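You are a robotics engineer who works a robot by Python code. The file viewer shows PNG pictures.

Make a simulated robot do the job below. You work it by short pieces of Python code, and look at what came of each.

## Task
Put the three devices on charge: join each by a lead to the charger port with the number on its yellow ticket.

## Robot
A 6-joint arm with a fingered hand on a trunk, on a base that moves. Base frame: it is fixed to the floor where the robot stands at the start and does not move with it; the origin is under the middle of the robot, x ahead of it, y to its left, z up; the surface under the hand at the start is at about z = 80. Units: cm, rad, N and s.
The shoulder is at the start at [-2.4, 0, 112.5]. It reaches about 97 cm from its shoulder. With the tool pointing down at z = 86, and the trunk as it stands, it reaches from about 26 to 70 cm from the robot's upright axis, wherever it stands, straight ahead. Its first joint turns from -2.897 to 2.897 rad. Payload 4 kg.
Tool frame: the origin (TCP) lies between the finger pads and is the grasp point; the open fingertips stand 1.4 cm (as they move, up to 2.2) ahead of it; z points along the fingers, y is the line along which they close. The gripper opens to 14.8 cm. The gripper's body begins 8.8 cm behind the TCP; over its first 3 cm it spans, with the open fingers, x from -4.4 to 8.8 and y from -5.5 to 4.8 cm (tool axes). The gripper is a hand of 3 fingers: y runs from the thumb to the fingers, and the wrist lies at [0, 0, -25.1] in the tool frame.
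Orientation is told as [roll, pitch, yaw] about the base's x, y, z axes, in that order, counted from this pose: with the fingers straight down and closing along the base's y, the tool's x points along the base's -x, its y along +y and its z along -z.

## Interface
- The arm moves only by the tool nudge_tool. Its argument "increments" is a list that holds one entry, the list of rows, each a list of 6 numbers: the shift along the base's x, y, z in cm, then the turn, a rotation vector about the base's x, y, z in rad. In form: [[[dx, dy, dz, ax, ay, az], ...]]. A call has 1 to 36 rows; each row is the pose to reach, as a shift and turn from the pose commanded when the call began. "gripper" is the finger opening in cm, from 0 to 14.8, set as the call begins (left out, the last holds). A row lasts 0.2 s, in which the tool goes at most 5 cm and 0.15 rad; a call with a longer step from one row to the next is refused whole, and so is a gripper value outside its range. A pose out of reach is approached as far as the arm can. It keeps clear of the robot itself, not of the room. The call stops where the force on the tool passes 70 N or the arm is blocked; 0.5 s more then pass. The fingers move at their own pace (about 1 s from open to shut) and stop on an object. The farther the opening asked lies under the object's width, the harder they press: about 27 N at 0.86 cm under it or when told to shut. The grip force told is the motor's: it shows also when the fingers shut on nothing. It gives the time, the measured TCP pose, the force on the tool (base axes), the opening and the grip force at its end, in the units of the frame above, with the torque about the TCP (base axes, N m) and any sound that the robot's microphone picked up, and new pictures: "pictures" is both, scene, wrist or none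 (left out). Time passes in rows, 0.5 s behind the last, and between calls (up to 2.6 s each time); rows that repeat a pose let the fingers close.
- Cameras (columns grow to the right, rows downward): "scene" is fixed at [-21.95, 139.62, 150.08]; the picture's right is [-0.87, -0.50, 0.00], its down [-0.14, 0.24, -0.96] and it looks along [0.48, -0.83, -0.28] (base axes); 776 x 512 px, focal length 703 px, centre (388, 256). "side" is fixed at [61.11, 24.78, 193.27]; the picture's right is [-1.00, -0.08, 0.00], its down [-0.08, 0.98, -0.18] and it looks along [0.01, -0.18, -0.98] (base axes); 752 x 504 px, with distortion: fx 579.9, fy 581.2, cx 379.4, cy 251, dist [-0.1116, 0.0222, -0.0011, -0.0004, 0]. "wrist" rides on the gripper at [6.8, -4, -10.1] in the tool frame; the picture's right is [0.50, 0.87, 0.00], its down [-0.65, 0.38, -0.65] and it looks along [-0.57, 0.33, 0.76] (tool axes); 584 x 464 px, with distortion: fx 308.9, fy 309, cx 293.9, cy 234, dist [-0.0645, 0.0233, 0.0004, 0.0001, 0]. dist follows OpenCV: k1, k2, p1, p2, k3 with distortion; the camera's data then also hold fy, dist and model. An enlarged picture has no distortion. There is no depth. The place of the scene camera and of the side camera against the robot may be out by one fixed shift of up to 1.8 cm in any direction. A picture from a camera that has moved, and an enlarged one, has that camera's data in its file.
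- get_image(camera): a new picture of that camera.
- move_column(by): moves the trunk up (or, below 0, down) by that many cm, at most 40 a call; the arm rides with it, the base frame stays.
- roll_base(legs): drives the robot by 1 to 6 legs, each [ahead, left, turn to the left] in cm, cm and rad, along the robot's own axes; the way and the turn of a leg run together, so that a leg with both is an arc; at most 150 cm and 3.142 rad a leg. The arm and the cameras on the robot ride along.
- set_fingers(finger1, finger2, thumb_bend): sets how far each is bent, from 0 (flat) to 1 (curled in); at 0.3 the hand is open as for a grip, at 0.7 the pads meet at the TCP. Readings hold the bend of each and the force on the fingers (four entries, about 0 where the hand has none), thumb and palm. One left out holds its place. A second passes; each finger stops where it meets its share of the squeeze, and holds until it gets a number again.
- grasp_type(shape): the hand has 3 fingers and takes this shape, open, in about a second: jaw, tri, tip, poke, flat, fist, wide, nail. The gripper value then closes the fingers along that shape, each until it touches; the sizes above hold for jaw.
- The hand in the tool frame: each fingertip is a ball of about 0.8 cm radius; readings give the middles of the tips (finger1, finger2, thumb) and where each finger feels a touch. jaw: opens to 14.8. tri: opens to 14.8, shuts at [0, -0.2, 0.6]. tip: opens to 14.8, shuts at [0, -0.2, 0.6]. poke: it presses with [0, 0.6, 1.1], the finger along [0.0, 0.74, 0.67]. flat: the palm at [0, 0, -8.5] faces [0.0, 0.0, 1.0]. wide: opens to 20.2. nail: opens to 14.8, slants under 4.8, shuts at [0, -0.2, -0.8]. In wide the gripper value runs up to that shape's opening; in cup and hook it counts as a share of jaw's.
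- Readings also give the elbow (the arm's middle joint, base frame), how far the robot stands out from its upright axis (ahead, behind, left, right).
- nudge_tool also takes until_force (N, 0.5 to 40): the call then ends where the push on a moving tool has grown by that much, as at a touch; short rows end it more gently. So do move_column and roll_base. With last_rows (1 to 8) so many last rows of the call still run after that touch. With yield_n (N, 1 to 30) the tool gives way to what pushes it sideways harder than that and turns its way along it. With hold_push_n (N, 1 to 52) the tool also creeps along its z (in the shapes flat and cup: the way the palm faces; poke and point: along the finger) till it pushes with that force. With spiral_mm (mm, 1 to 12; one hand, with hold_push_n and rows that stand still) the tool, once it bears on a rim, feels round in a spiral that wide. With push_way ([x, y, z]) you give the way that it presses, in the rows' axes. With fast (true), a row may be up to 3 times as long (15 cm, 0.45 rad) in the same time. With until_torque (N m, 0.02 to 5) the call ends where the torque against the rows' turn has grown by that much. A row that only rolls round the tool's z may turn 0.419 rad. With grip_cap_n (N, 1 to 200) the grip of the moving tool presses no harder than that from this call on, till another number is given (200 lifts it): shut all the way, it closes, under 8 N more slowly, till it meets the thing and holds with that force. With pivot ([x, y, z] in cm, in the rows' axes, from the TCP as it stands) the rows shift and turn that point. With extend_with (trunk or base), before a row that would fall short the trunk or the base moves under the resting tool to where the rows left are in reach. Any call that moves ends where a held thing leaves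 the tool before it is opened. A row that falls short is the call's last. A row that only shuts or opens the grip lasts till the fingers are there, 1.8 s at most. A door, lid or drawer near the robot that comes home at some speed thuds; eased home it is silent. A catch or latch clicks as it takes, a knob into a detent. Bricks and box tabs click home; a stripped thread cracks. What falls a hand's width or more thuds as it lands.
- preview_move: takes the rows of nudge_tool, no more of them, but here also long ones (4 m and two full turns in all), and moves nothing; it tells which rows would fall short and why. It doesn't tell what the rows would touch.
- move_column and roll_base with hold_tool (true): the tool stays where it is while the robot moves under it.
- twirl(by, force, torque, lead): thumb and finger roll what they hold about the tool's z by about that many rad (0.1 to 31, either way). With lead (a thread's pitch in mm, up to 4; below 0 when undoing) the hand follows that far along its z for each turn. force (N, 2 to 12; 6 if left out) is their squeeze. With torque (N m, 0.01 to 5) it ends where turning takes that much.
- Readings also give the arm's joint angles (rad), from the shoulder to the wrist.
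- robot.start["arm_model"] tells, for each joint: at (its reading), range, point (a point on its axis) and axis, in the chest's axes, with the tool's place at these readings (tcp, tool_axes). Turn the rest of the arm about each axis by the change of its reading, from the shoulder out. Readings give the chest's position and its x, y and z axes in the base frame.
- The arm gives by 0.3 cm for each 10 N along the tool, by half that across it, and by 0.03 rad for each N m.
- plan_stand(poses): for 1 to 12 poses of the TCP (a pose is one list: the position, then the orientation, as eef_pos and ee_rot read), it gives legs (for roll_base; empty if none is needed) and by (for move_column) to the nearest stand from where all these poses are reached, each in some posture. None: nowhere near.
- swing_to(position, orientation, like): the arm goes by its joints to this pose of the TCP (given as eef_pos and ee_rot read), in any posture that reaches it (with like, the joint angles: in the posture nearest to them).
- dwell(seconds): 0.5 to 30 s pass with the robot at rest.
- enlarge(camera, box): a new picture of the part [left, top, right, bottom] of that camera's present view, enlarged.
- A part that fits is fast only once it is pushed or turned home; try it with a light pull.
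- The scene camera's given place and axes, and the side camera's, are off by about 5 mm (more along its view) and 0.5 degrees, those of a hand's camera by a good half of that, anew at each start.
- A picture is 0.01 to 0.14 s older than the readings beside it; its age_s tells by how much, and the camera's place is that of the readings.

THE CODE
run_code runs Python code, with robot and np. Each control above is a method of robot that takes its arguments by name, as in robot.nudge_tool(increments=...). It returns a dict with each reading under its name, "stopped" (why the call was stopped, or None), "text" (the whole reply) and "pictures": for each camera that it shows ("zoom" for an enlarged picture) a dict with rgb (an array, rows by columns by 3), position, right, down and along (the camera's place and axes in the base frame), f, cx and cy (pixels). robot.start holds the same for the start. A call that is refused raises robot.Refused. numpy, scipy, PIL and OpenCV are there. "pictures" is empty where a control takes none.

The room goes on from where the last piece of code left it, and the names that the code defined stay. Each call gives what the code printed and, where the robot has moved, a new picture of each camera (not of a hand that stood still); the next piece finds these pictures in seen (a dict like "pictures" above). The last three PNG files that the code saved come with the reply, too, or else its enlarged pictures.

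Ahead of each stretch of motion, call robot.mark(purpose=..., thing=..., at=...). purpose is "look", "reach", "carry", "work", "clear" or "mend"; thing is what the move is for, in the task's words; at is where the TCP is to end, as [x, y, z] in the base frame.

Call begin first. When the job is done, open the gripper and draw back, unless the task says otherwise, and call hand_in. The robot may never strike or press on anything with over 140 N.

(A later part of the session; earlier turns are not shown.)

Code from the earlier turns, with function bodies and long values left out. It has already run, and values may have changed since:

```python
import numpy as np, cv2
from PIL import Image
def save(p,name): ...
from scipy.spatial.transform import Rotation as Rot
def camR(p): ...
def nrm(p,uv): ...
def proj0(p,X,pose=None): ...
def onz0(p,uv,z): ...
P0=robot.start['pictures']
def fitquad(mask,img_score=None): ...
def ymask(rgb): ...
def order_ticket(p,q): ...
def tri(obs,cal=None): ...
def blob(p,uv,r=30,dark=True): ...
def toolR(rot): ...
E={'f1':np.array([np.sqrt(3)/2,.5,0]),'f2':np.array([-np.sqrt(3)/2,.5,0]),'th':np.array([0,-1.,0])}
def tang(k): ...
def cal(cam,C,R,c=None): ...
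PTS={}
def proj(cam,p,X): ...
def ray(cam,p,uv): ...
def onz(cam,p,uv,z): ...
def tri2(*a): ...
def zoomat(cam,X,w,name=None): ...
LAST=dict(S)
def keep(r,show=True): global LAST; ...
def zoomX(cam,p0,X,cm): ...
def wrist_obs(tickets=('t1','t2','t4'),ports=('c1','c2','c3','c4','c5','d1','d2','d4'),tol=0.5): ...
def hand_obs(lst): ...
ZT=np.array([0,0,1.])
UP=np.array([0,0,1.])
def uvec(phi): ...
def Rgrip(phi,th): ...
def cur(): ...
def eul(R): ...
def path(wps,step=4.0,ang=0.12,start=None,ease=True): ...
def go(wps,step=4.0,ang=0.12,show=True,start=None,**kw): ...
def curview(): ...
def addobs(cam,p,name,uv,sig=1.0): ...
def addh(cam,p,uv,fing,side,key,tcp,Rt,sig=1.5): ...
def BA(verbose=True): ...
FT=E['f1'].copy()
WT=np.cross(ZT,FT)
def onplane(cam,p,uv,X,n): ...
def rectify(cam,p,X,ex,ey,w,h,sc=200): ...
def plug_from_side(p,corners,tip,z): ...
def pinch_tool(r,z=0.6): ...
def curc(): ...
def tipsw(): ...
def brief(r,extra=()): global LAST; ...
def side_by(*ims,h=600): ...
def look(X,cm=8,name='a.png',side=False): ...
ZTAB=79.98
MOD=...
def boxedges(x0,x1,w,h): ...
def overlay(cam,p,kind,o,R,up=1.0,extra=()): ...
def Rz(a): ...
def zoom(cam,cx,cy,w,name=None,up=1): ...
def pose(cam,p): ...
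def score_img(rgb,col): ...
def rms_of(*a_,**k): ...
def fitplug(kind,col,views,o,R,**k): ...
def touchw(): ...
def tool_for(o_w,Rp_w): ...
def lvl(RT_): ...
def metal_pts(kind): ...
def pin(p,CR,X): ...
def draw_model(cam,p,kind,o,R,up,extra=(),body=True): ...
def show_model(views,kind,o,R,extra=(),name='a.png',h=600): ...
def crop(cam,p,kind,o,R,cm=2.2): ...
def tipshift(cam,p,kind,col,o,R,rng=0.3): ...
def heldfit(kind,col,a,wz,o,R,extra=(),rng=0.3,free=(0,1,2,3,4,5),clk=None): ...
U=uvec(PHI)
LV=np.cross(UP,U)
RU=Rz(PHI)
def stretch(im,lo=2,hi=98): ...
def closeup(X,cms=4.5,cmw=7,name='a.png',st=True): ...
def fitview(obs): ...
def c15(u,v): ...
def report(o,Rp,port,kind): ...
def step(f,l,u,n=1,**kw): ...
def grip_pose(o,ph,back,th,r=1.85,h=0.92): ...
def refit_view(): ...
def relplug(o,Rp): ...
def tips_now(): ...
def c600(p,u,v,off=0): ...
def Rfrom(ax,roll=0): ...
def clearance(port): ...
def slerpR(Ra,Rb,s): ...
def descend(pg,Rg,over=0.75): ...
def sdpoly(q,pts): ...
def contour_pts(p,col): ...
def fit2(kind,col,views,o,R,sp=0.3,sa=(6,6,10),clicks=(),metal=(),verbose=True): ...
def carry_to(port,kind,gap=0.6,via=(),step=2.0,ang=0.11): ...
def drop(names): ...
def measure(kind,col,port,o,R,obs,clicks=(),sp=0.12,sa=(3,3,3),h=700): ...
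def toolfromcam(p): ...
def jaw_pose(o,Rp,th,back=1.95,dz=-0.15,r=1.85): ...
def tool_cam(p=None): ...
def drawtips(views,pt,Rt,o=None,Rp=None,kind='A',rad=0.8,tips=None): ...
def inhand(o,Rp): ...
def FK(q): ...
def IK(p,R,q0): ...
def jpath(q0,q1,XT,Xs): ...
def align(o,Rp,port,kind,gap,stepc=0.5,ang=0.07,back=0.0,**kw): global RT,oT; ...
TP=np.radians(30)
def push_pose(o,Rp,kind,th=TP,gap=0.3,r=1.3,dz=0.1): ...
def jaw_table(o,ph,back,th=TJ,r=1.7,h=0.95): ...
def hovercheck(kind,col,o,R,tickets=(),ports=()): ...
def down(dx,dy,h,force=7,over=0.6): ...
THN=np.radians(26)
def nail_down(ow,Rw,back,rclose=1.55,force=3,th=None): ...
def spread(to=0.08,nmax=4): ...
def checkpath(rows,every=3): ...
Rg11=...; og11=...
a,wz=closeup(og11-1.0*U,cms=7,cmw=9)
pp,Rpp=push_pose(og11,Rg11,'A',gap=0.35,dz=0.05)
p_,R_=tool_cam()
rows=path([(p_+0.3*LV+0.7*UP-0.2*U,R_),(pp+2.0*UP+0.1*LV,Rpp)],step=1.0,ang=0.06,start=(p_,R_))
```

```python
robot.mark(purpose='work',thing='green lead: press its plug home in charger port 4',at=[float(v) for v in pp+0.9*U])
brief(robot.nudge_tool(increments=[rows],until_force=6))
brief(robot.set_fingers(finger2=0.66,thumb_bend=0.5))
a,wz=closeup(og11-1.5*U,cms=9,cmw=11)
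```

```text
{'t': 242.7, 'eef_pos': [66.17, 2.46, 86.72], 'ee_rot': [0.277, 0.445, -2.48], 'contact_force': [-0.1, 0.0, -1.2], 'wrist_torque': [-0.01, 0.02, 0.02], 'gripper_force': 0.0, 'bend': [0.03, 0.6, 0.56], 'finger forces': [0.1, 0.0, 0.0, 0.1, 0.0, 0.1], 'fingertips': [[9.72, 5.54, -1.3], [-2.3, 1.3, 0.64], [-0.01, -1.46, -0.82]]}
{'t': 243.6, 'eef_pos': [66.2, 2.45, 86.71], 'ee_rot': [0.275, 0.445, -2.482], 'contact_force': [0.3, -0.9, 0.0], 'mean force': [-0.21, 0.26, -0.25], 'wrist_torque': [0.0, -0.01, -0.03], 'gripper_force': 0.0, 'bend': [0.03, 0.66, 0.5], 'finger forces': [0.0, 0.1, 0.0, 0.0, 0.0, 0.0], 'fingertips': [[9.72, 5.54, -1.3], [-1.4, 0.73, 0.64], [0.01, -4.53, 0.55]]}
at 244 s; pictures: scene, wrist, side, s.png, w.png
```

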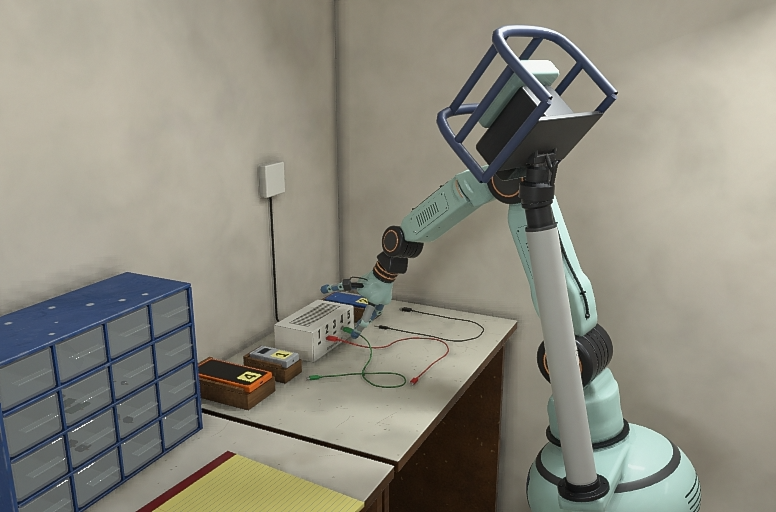

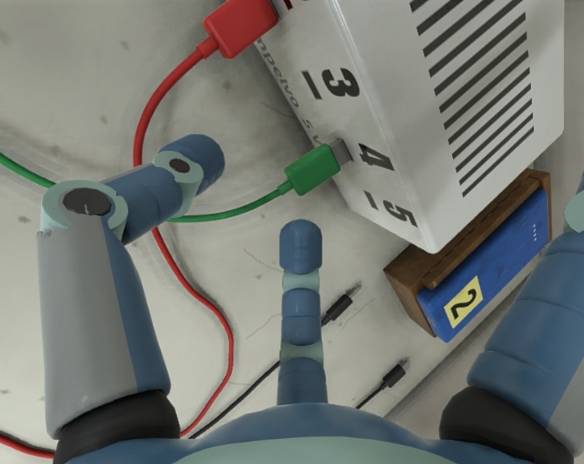

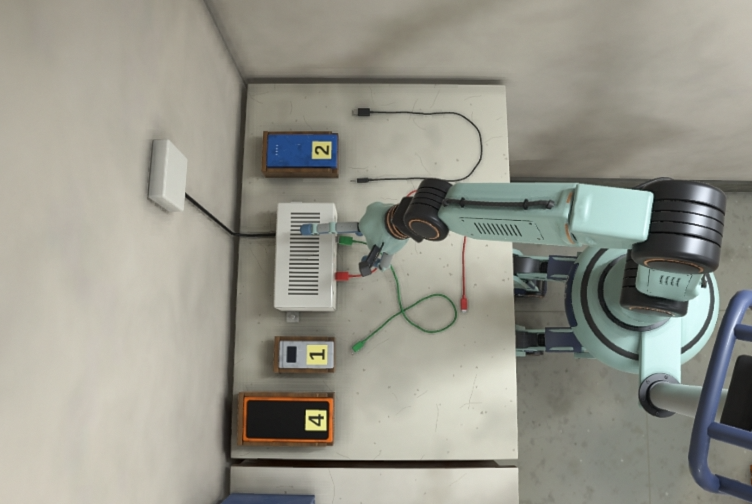

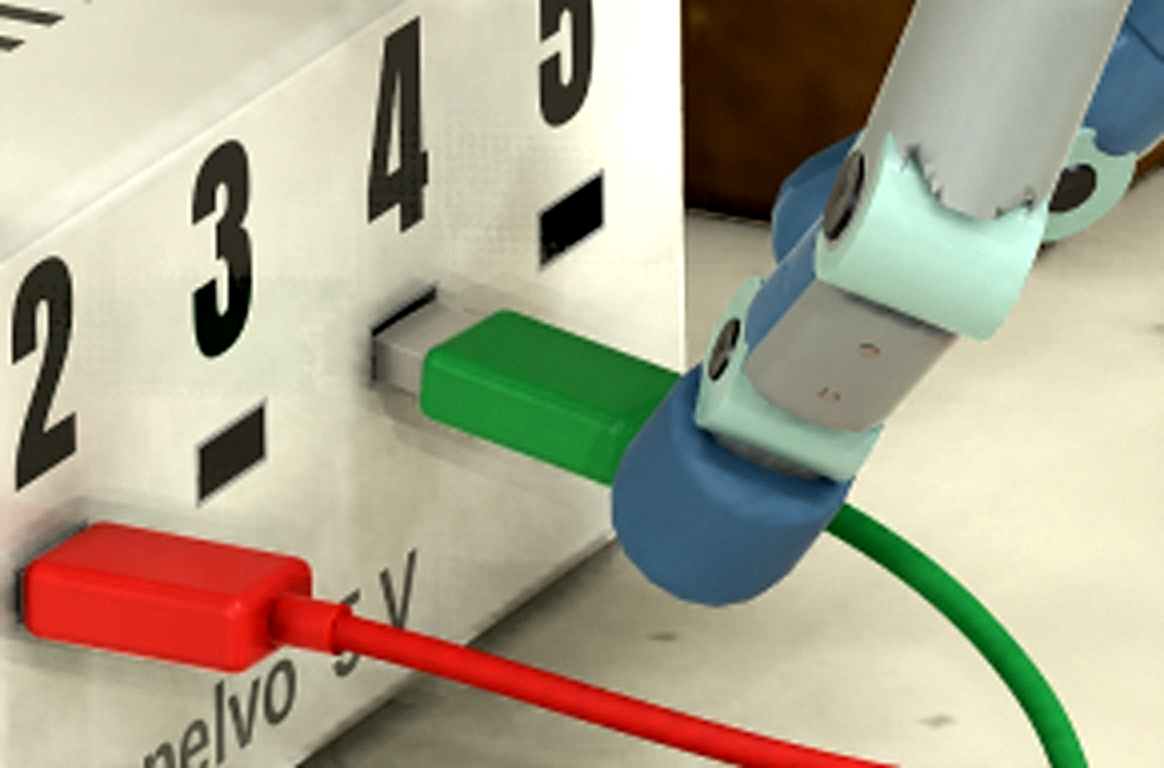

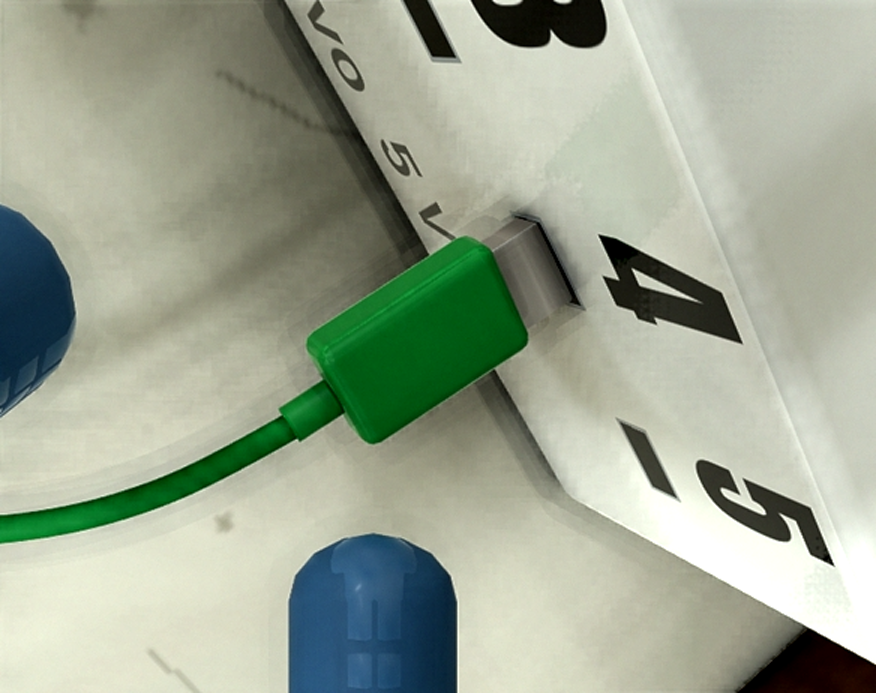

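```python
wrist_obs(('t2',),('c3','c5')); refit_view()
og12,Rg12=fit2('A','green',[('scene',a),('wrist',wz)],og11,Rg11,sp=0.12,sa=(3,3,3))
report(og12,Rg12,'c4','A'); show_model([('scene',a),('wrist',wz)],'A',og12,Rg12,h=600)
inhand(og12,Rg12)
```

```text
[('t2', array([-0.26,  0.08])), ('c3', array([-0.24,  0.13]), np.float64(1.08)), ('c5', array([-0.25,  0.09]), np.float64(1.03))]
view e [ 0.232 -0.003  0.117  0.     0.001 -0.   ] res [-0.012 -0.012 -0.001  0.006  0.004 -0.005  0.006  0.006  0.003 -0.007  0.005  0.009]
plug o [69.841  2.524 84.033] rpy [ 1.5 -7.3 -0. ] sd [0.01 0.01 0.01] [1.6 0.6 0.6] n,rms [(128, 0.005), (126, 0.01)] clk []
tip rel. port (ahead,left,up) [ 0.229  0.005 -0.026] angles rel [ 1.5 -7.3 -4.3]
tips [[6.71, 0.91, 8.54], [-3.56, -1.33, 2.21], [-5.28, 3.81, 1.69]]
hand rel [ -0.8 -22.2   4.5]
at 244 s; pictures: a.png
```

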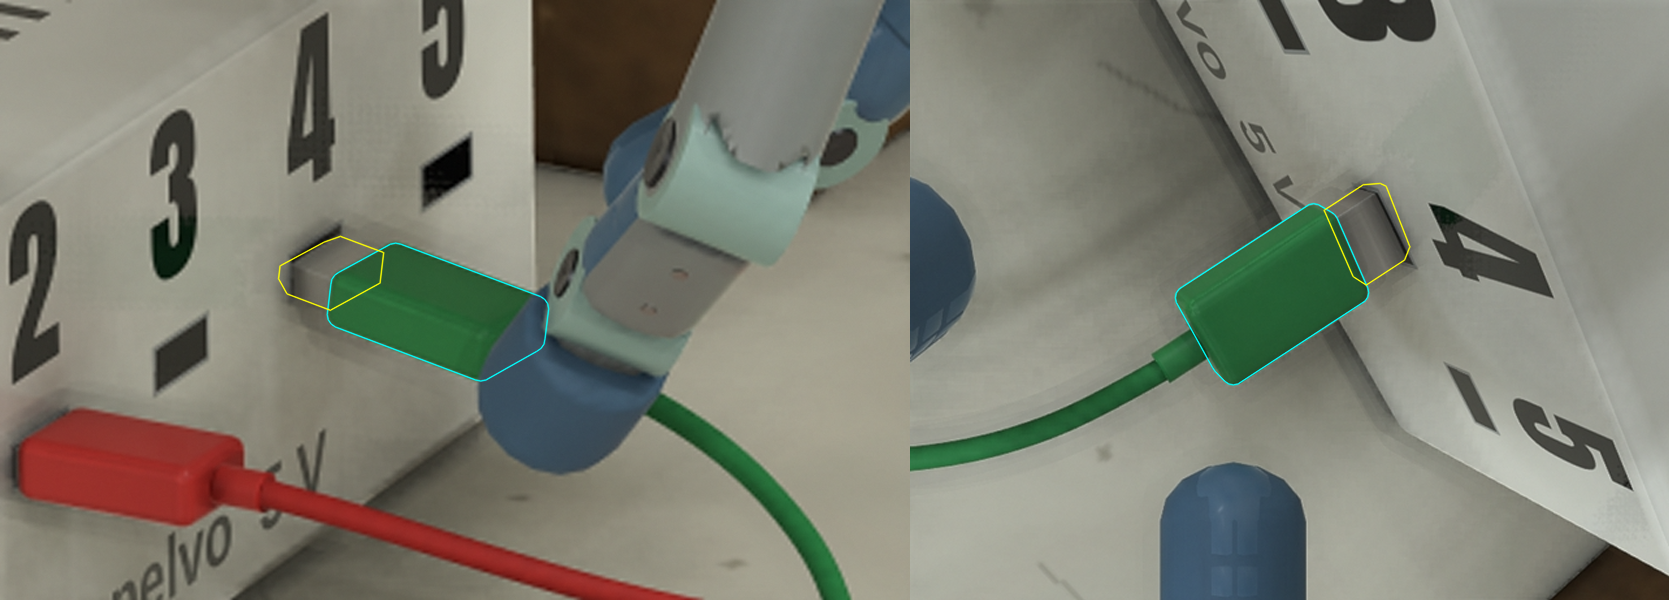

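```python
pp,Rpp=push_pose(og12,Rg12,'A',gap=0.35,r=1.1,dz=0.0)
p_,R_=tool_cam()
rows=path([(pp,Rpp)],step=0.9,ang=0.06,start=(p_,R_))
print(len(rows),(pp-p_)@RU)
brief(robot.nudge_tool(increments=[rows],until_force=5))
brief(robot.set_fingers(finger2=0.688,thumb_bend=0.688))
a,wz=closeup(og12-1.5*U,cms=8,cmw=9)
wrist_obs((),('c3','c5')); refit_view()
og13,Rg13=fit2('A','green',[('scene',a),('wrist',wz)],og12,Rg12,sp=0.12,sa=(3,3,3))
report(og13,Rg13,'c4','A'); inhand(og13,Rg13)
```

```text
5 [ 0.02  -0.038 -2.221]
{'t': 245.2, 'eef_pos': [66.34, 2.39, 84.29], 'ee_rot': [0.284, 0.451, -2.472], 'contact_force': [-0.1, 0.4, 0.5], 'wrist_torque': [0.0, 0.02, 0.01], 'gripper_force': 0.1, 'bend': [0.03, 0.66, 0.5], 'finger forces': [0.0, 0.0, 0.0, 0.1, 0.0, 0.0], 'fingertips': [[9.72, 5.54, -1.3], [-1.4, 0.73, 0.64], [0.01, -4.53, 0.55]]}
{'t': 246.1, 'eef_pos': [66.36, 2.37, 84.31], 'ee_rot': [0.284, 0.451, -2.472], 'contact_force': [-0.8, 0.0, -1.2], 'mean force': [0.16, -0.11, 0.21], 'wrist_torque': [0.0, -0.02, -0.02], 'gripper_force': 0.0, 'bend': [0.03, 0.68, 0.68], 'finger forces': [0.0, 0.0, 0.1, 0.1, 0.0, 0.0], 'fingertips': [[9.72, 5.54, -1.3], [-0.98, 0.56, 0.66], [-0.02, -1.3, 0.59]]}
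[('c3', array([-0.24,  0.01]), np.float64(1.1)), ('c5', array([-0.22,  0.01]), np.float64(1.05))]
view e [ 0.188 -0.093  0.086  0.001 -0.    -0.001] res [ 0.009  0.001 -0.004 -0.001]
plug o [69.836  2.5   84.03 ] rpy [ 0.8 -7.2  0.9] sd [0.01 0.01 0.01] [1.4 0.6 0.6] n,rms [(145, 0.008), (155, 0.008)] clk []
tip rel. port (ahead,left,up) [ 0.223 -0.004 -0.032] angles rel [ 0.8 -7.2 -3.4]
tips [[6.39, 0.75, 6.38], [-3.57, -0.96, -0.01], [-3.82, 1.12, 0.0]]
hand rel [ -0.4 -23.    3.8]
at 246 s; pictures: scene, wrist, side, s.png, w.png
```

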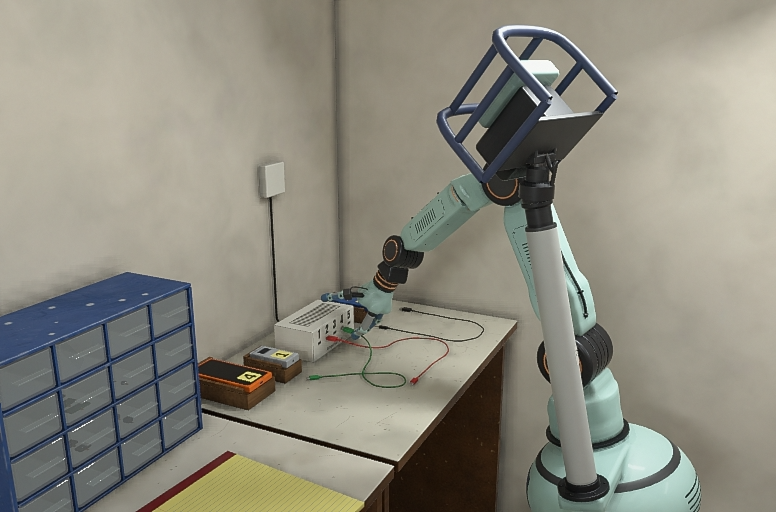

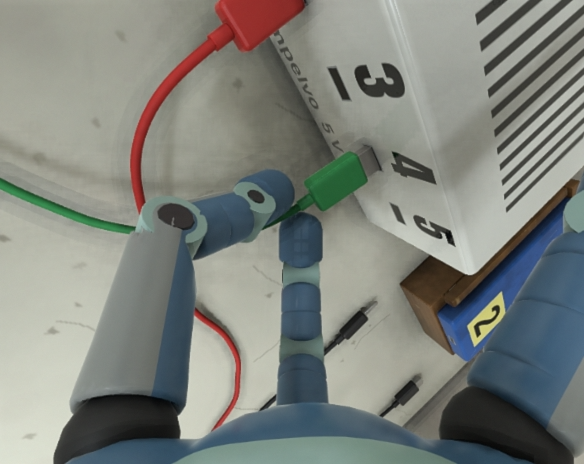

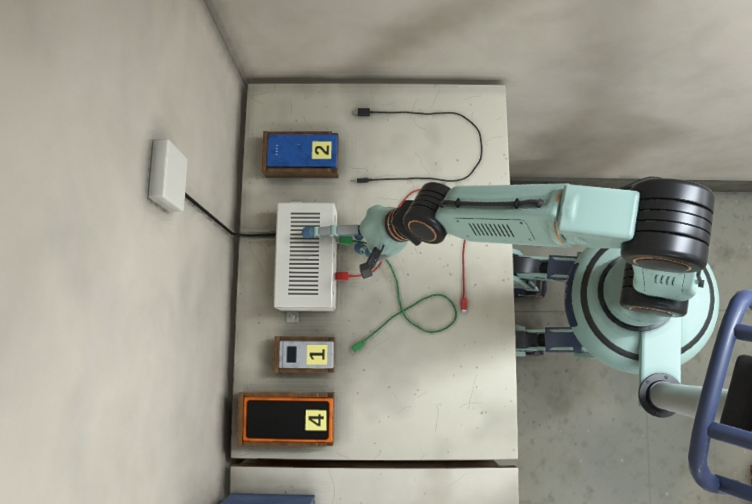

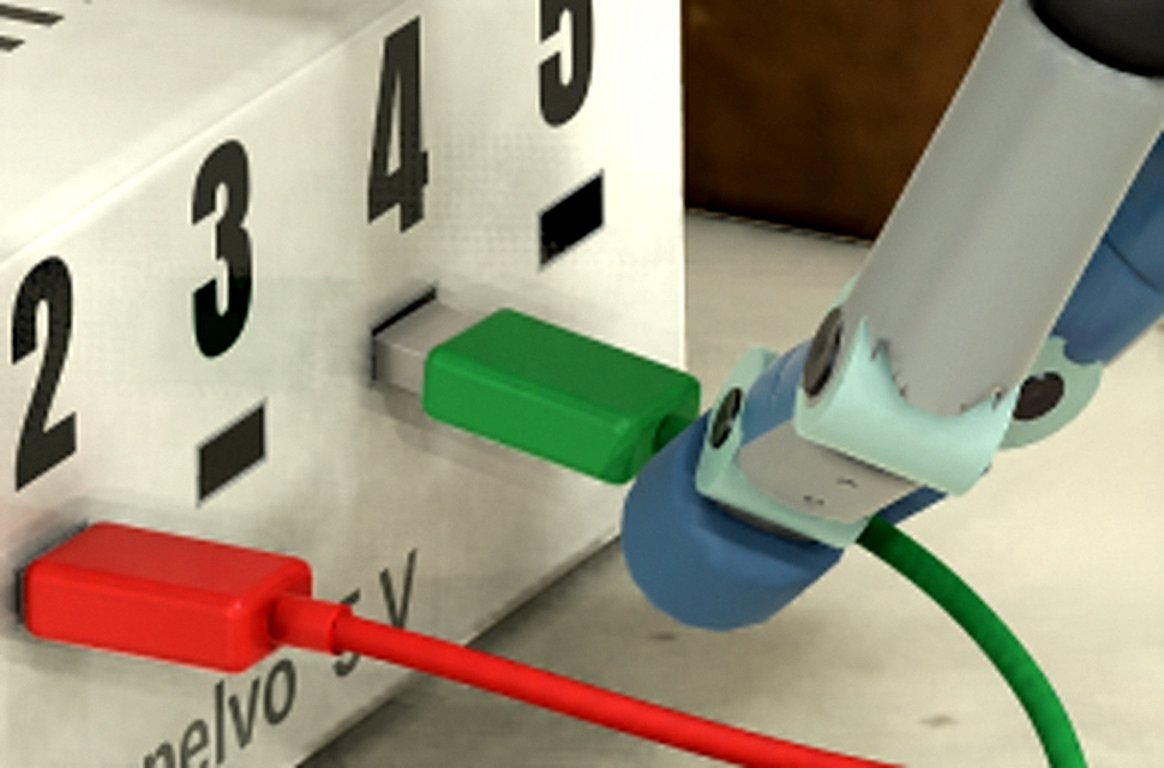

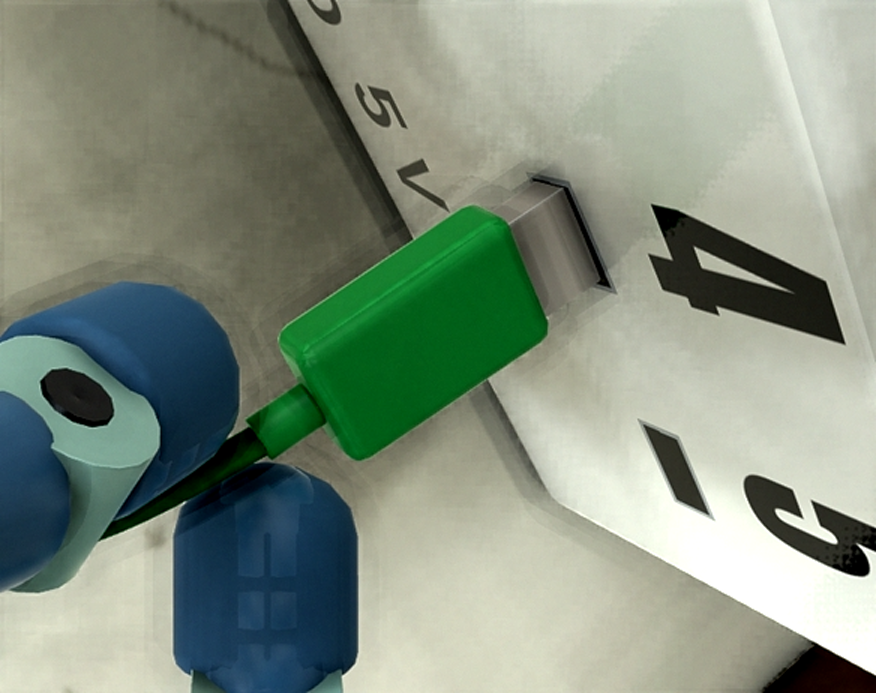

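```python
def steps(L,**kw):
    return brief(robot.nudge_tool(increments=[[[float(v) for v in f*U+l*LV+u*UP]+[0,0,0] for f,l,u in L]],**kw))
def look(kind,col,port,o,R,ports=('c3','c5'),tickets=(),cms=7,cmw=8,sa=(3,4,4),sp=0.2,clicks=()):
    global a,wz
    a,wz=closeup(o-1.2*U,cms=cms,cmw=cmw)
    wrist_obs(tickets,ports); refit_view()
    o_,R_2=fit2(kind,col,[('scene',a),('wrist',wz)],o,R,sp=sp,sa=sa,clicks=clicks)
    report(o_,R_2,port,kind); inhand(o_,R_2)
    show_model([('scene',a),('wrist',wz)],kind,o_,R_2,h=600)
    return o_,R_2
steps([(0.15,-0.04,0),(0.3,-0.08,0),(0.42,-0.12,0.08),(0.55,-0.18,0.2),(0.7,-0.24,0.32),(0.85,-0.3,0.42),(1.0,-0.33,0.46)],until_force=8)
og14,Rg14=look('A','green','c4',PTS['c4']-0.5*U-0.05*UP,slerpR(Rg13,RU,0.6))
```

```text
{'t': 248.0, 'eef_pos': [67.06, 2.28, 84.89], 'ee_rot': [0.278, 0.445, -2.471], 'contact_force': [-7.6, -0.3, -0.6], 'wrist_torque': [-0.01, 0.05, 0.0], 'gripper_force': 3.7, 'bend': [0.03, 0.67, 0.68], 'finger forces': [0.1, 2.5, 0.0, 0.1, 4.8, 0.0], 'fingertips': [[9.72, 5.54, -1.3], [-0.97, 0.72, 0.54], [0.06, -1.23, 0.54]], 'touch': [None, [-0.48, 0.71, 0.95], [0.27, -0.64, 0.93]]}
[('c3', array([-0.12,  0.08]), np.float64(1.11)), ('c5', array([-0.11,  0.09]), np.float64(1.04))]
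view e [ 0.152 -0.004 -0.006  0.    -0.    -0.   ] res [ 0.005  0.001 -0.003 -0.003]
plug o [69.979  2.434 84.143] rpy [-0.2 -1.1  5.3] sd [0.02 0.01 0.01] [1.5 0.8 0.8] n,rms [(115, 0.009), (126, 0.005)] clk []
tip rel. port (ahead,left,up) [ 0.369 -0.013 -0.014] angles rel [-0.2 -1.1  1. ]
tips [[6.38, 0.1, 7.35], [-2.98, -0.96, 0.12], [-3.04, 1.24, 0.09]]
touch [[-2.42, -0.71, -0.03], [-2.43, 0.83, -0.02]]
hand rel [  0.3 -28.7  -0.6]
at 248 s; pictures: scene, wrist, side, s.png, w.png, a.png
```

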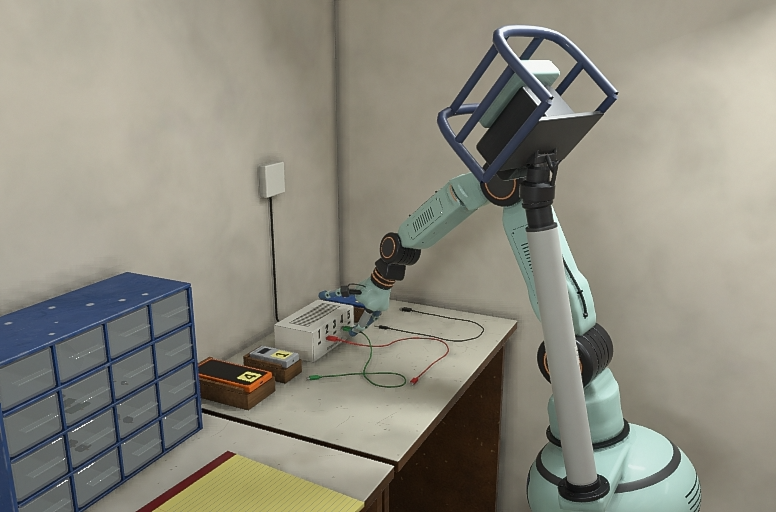

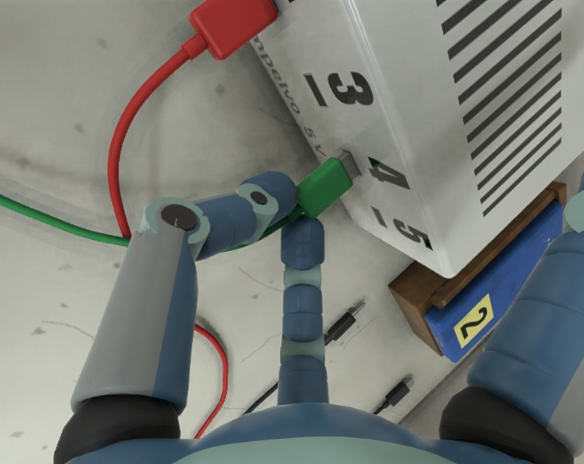

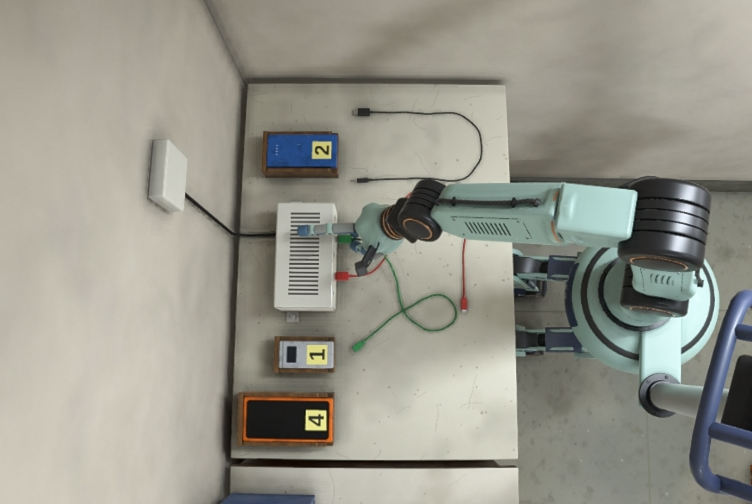

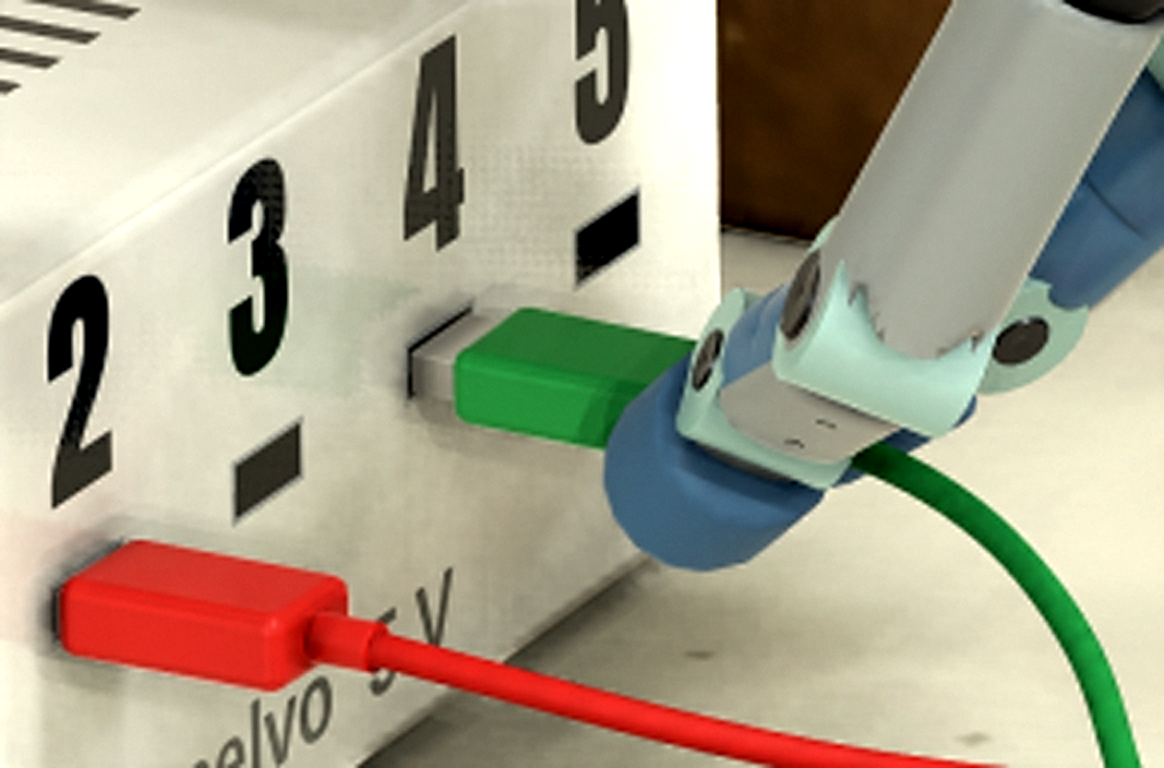

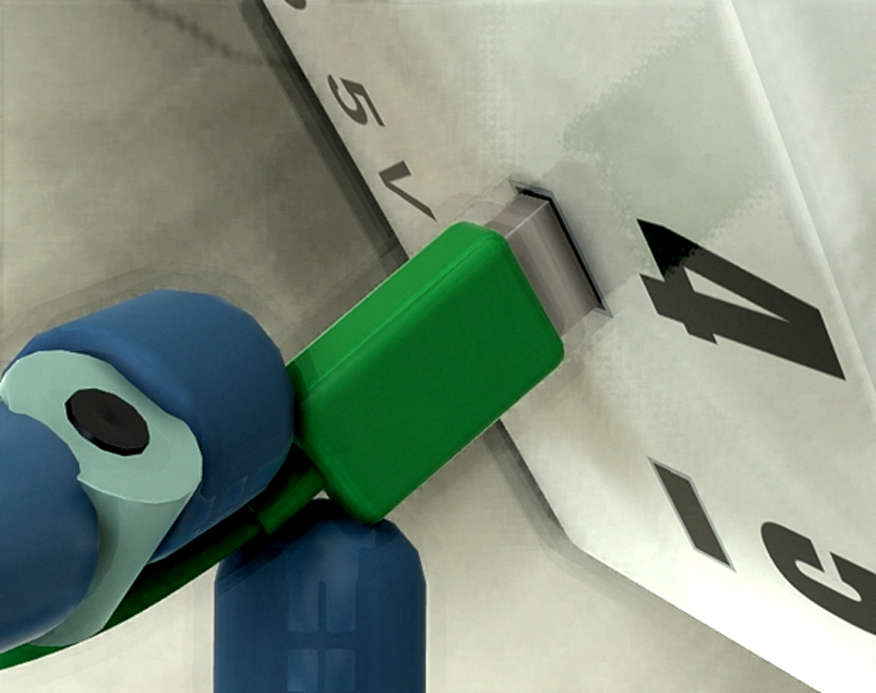

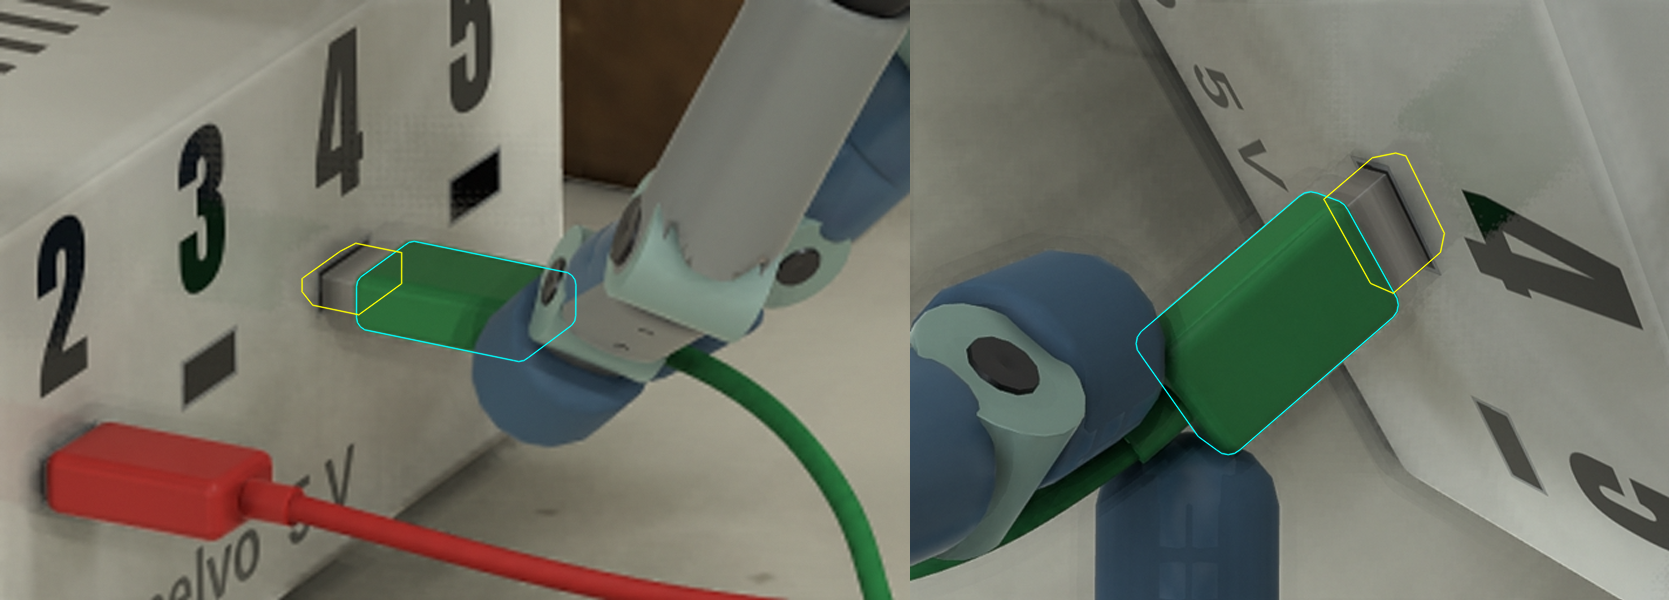

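```python
r=steps([(0.14*i,-0.012*i,0.0) for i in range(1,9)],until_force=12)
og15,Rg15=look('A','green','c4',PTS['c4']-0.25*U,RU)
```

```text
{'t': 250.1, 'eef_pos': [67.85, 2.27, 84.9], 'ee_rot': [0.273, 0.443, -2.471], 'contact_force': [-17.1, 1.2, 0.6], 'wrist_torque': [0.05, 0.11, 0.11], 'gripper_force': 8.8, 'bend': [0.03, 0.68, 0.68], 'finger forces': [0.0, 3.8, 0.0, 0.0, 14.5, 0.0], 'fingertips': [[9.72, 5.54, -1.3], [-1.2, 0.46, 0.6], [0.01, -1.4, 0.74]], 'touch': [None, [-0.57, 0.34, 0.83], [0.19, -0.92, 0.95]]}
  >> heard: snap
[('c3', array([-0.08,  0.12]), np.float64(1.11)), ('c5', array([-0.06,  0.11]), np.float64(1.02))]
view e [ 0.118  0.052 -0.006  0.     0.    -0.001] res [ 0.007 -0.003 -0.005  0.001]
plug o [70.536  2.464 84.124] rpy [ 0.8 -2.9  3.4] sd [0.02 0.01 0.01] [1.5 0.9 0.8] n,rms [(101, 0.008), (126, 0.005)] clk []
tip rel. port (ahead,left,up) [ 0.926 -0.055 -0.005] angles rel [ 0.8 -2.9 -0.9]
tips [[6.89, 0.28, 7.17], [-2.95, -1.1, 0.1], [-2.84, 1.12, 0.01]]
touch [[-2.43, -0.67, 0.11], [-2.39, 0.81, 0.0]]
hand rel [ -0.6 -26.6   1.7]
at 250 s; pictures: scene, wrist, side, s.png, w.png, a.png
```

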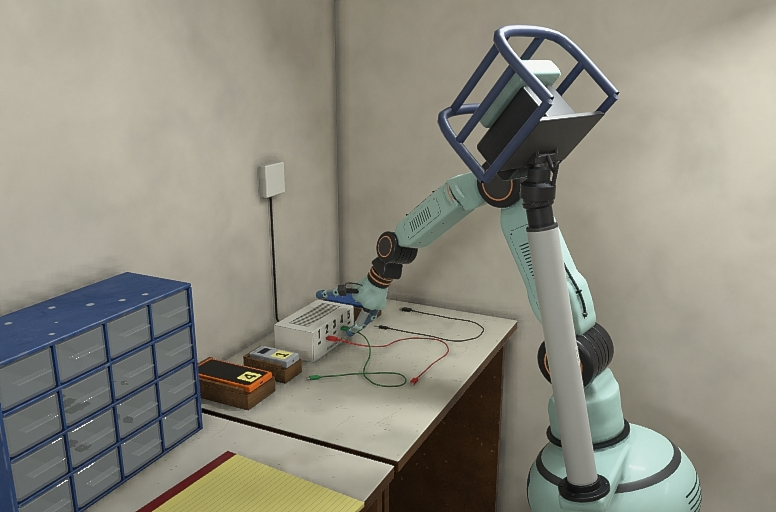

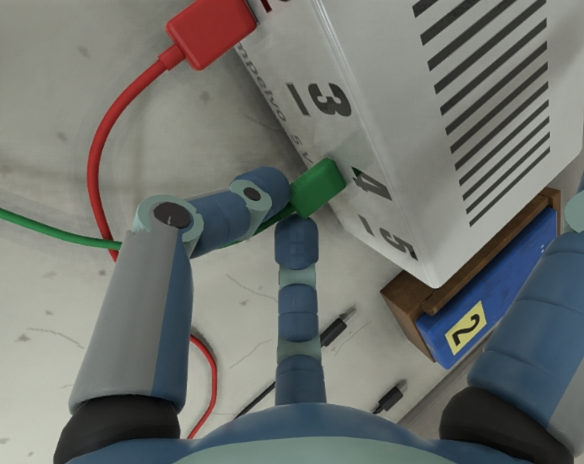

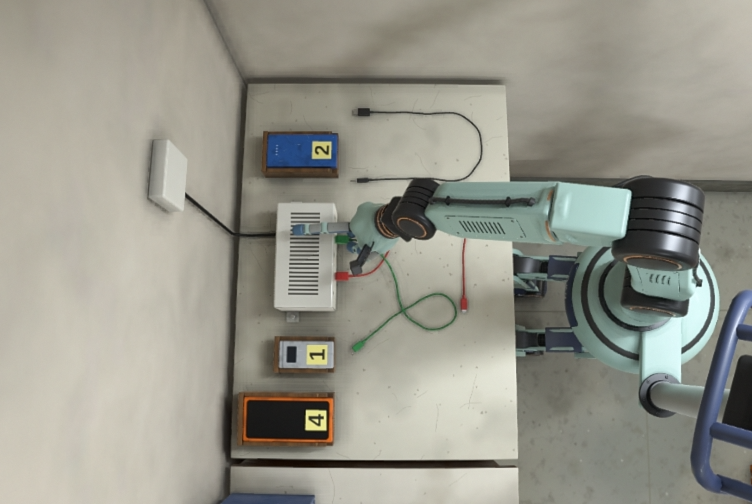

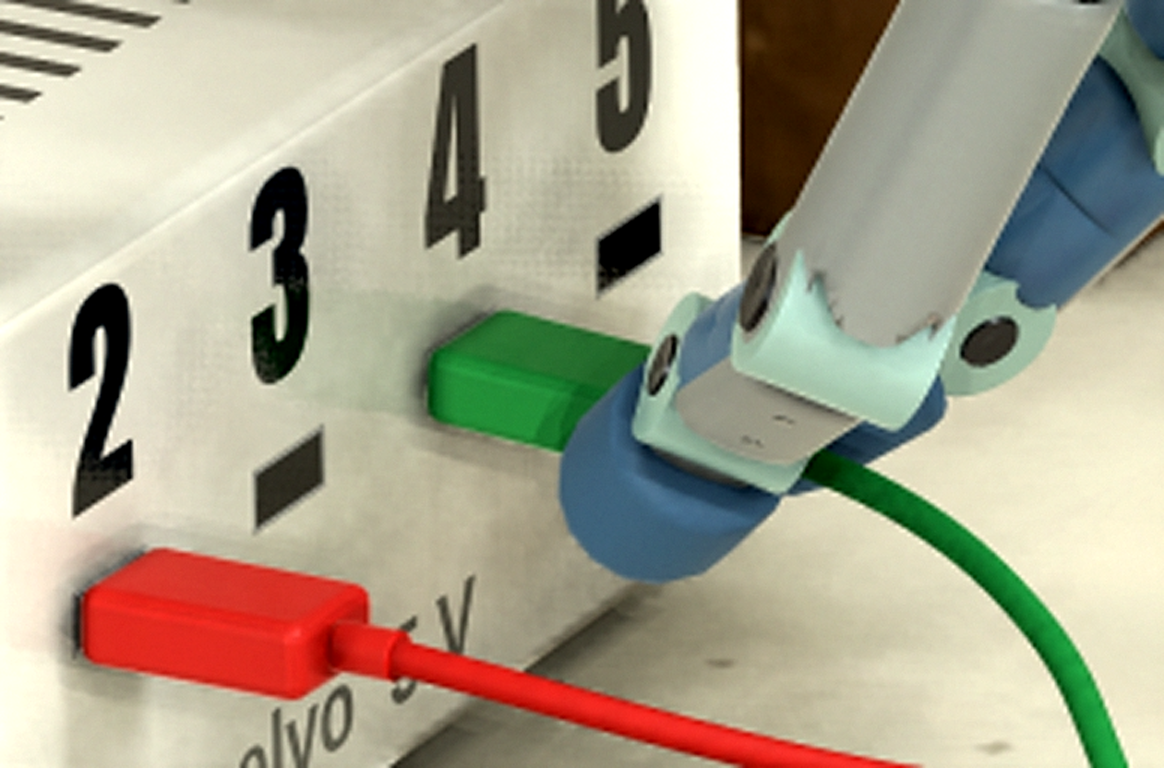

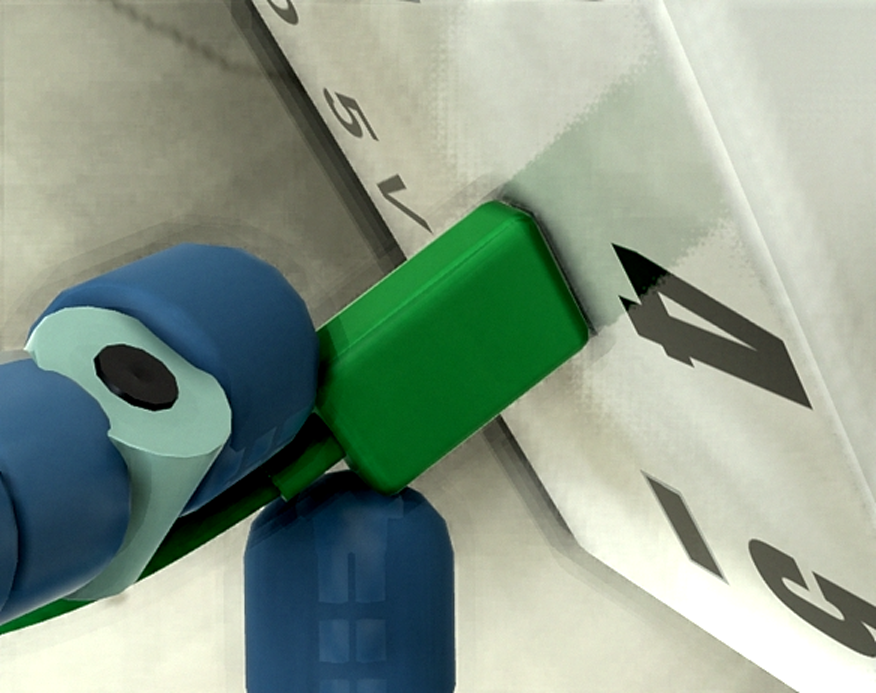

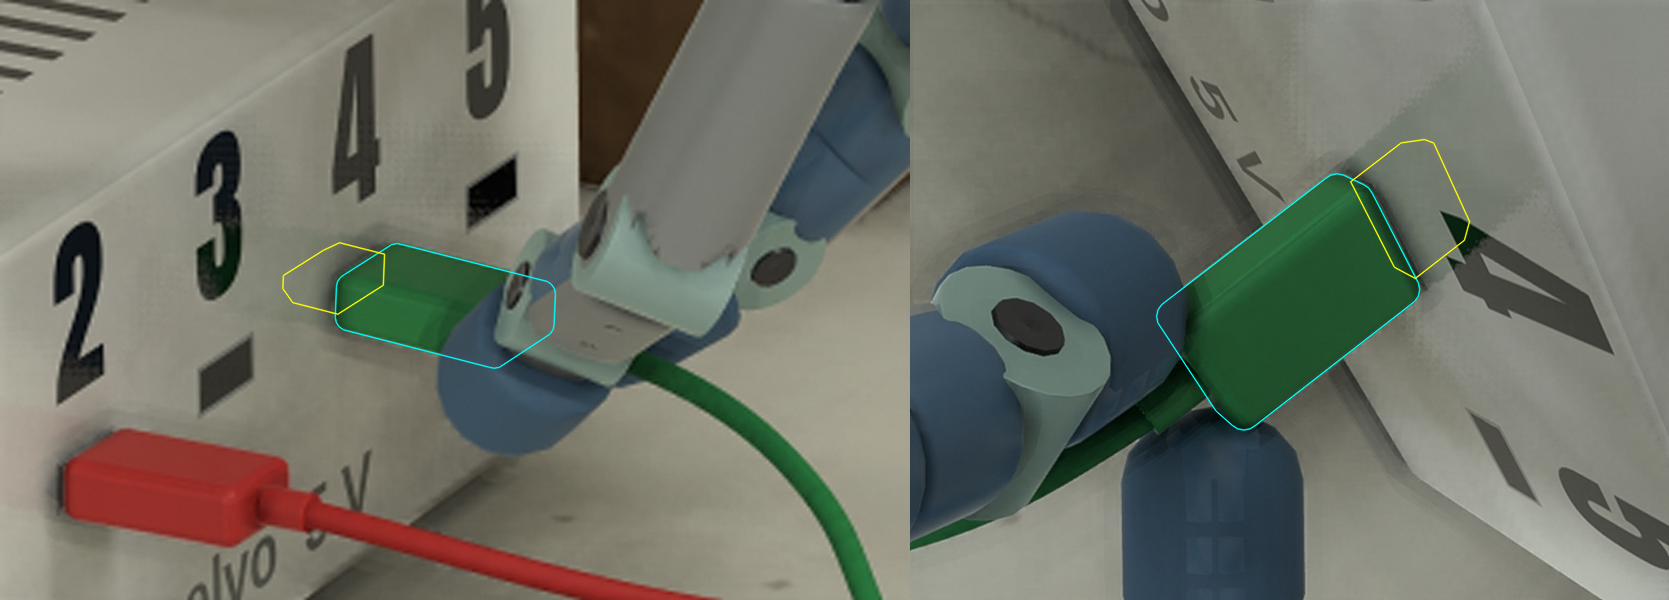

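```python
X=np.array([65.5,23,80.3])
a=zoomX('scene',P0['scene'],X,9); b=zoomX('side',P0['side'],X,14)
o0=np.array([66.2,23.4,ZTAB+0.33]); R0=Rz(np.radians(40))
ogc,Rgc=fit2('C','green',[('scene',a),('side',b)],o0,R0,sp=np.array([0.8,0.8,0.01]),sa=(0.3,0.3,15))
show_model([('scene',a),('side',b)],'C',ogc,Rgc,h=600)
c=zoomX('side',P0['side'],np.array([60,18,80.3]),50); Image.fromarray(cv2.resize(c['rgb'],None,fx=1.6,fy=1.6,interpolation=cv2.INTER_CUBIC)).save('b.png')
```

```text
plug o [65.389 23.378 80.323] rpy [-0.   0.  44.3] sd [0.01 0.01 0.  ] [0.3 0.3 0.5] n,rms [(154, 0.009), (101, 0.01)] clk []
at 250 s; pictures: a.png, b.png
```

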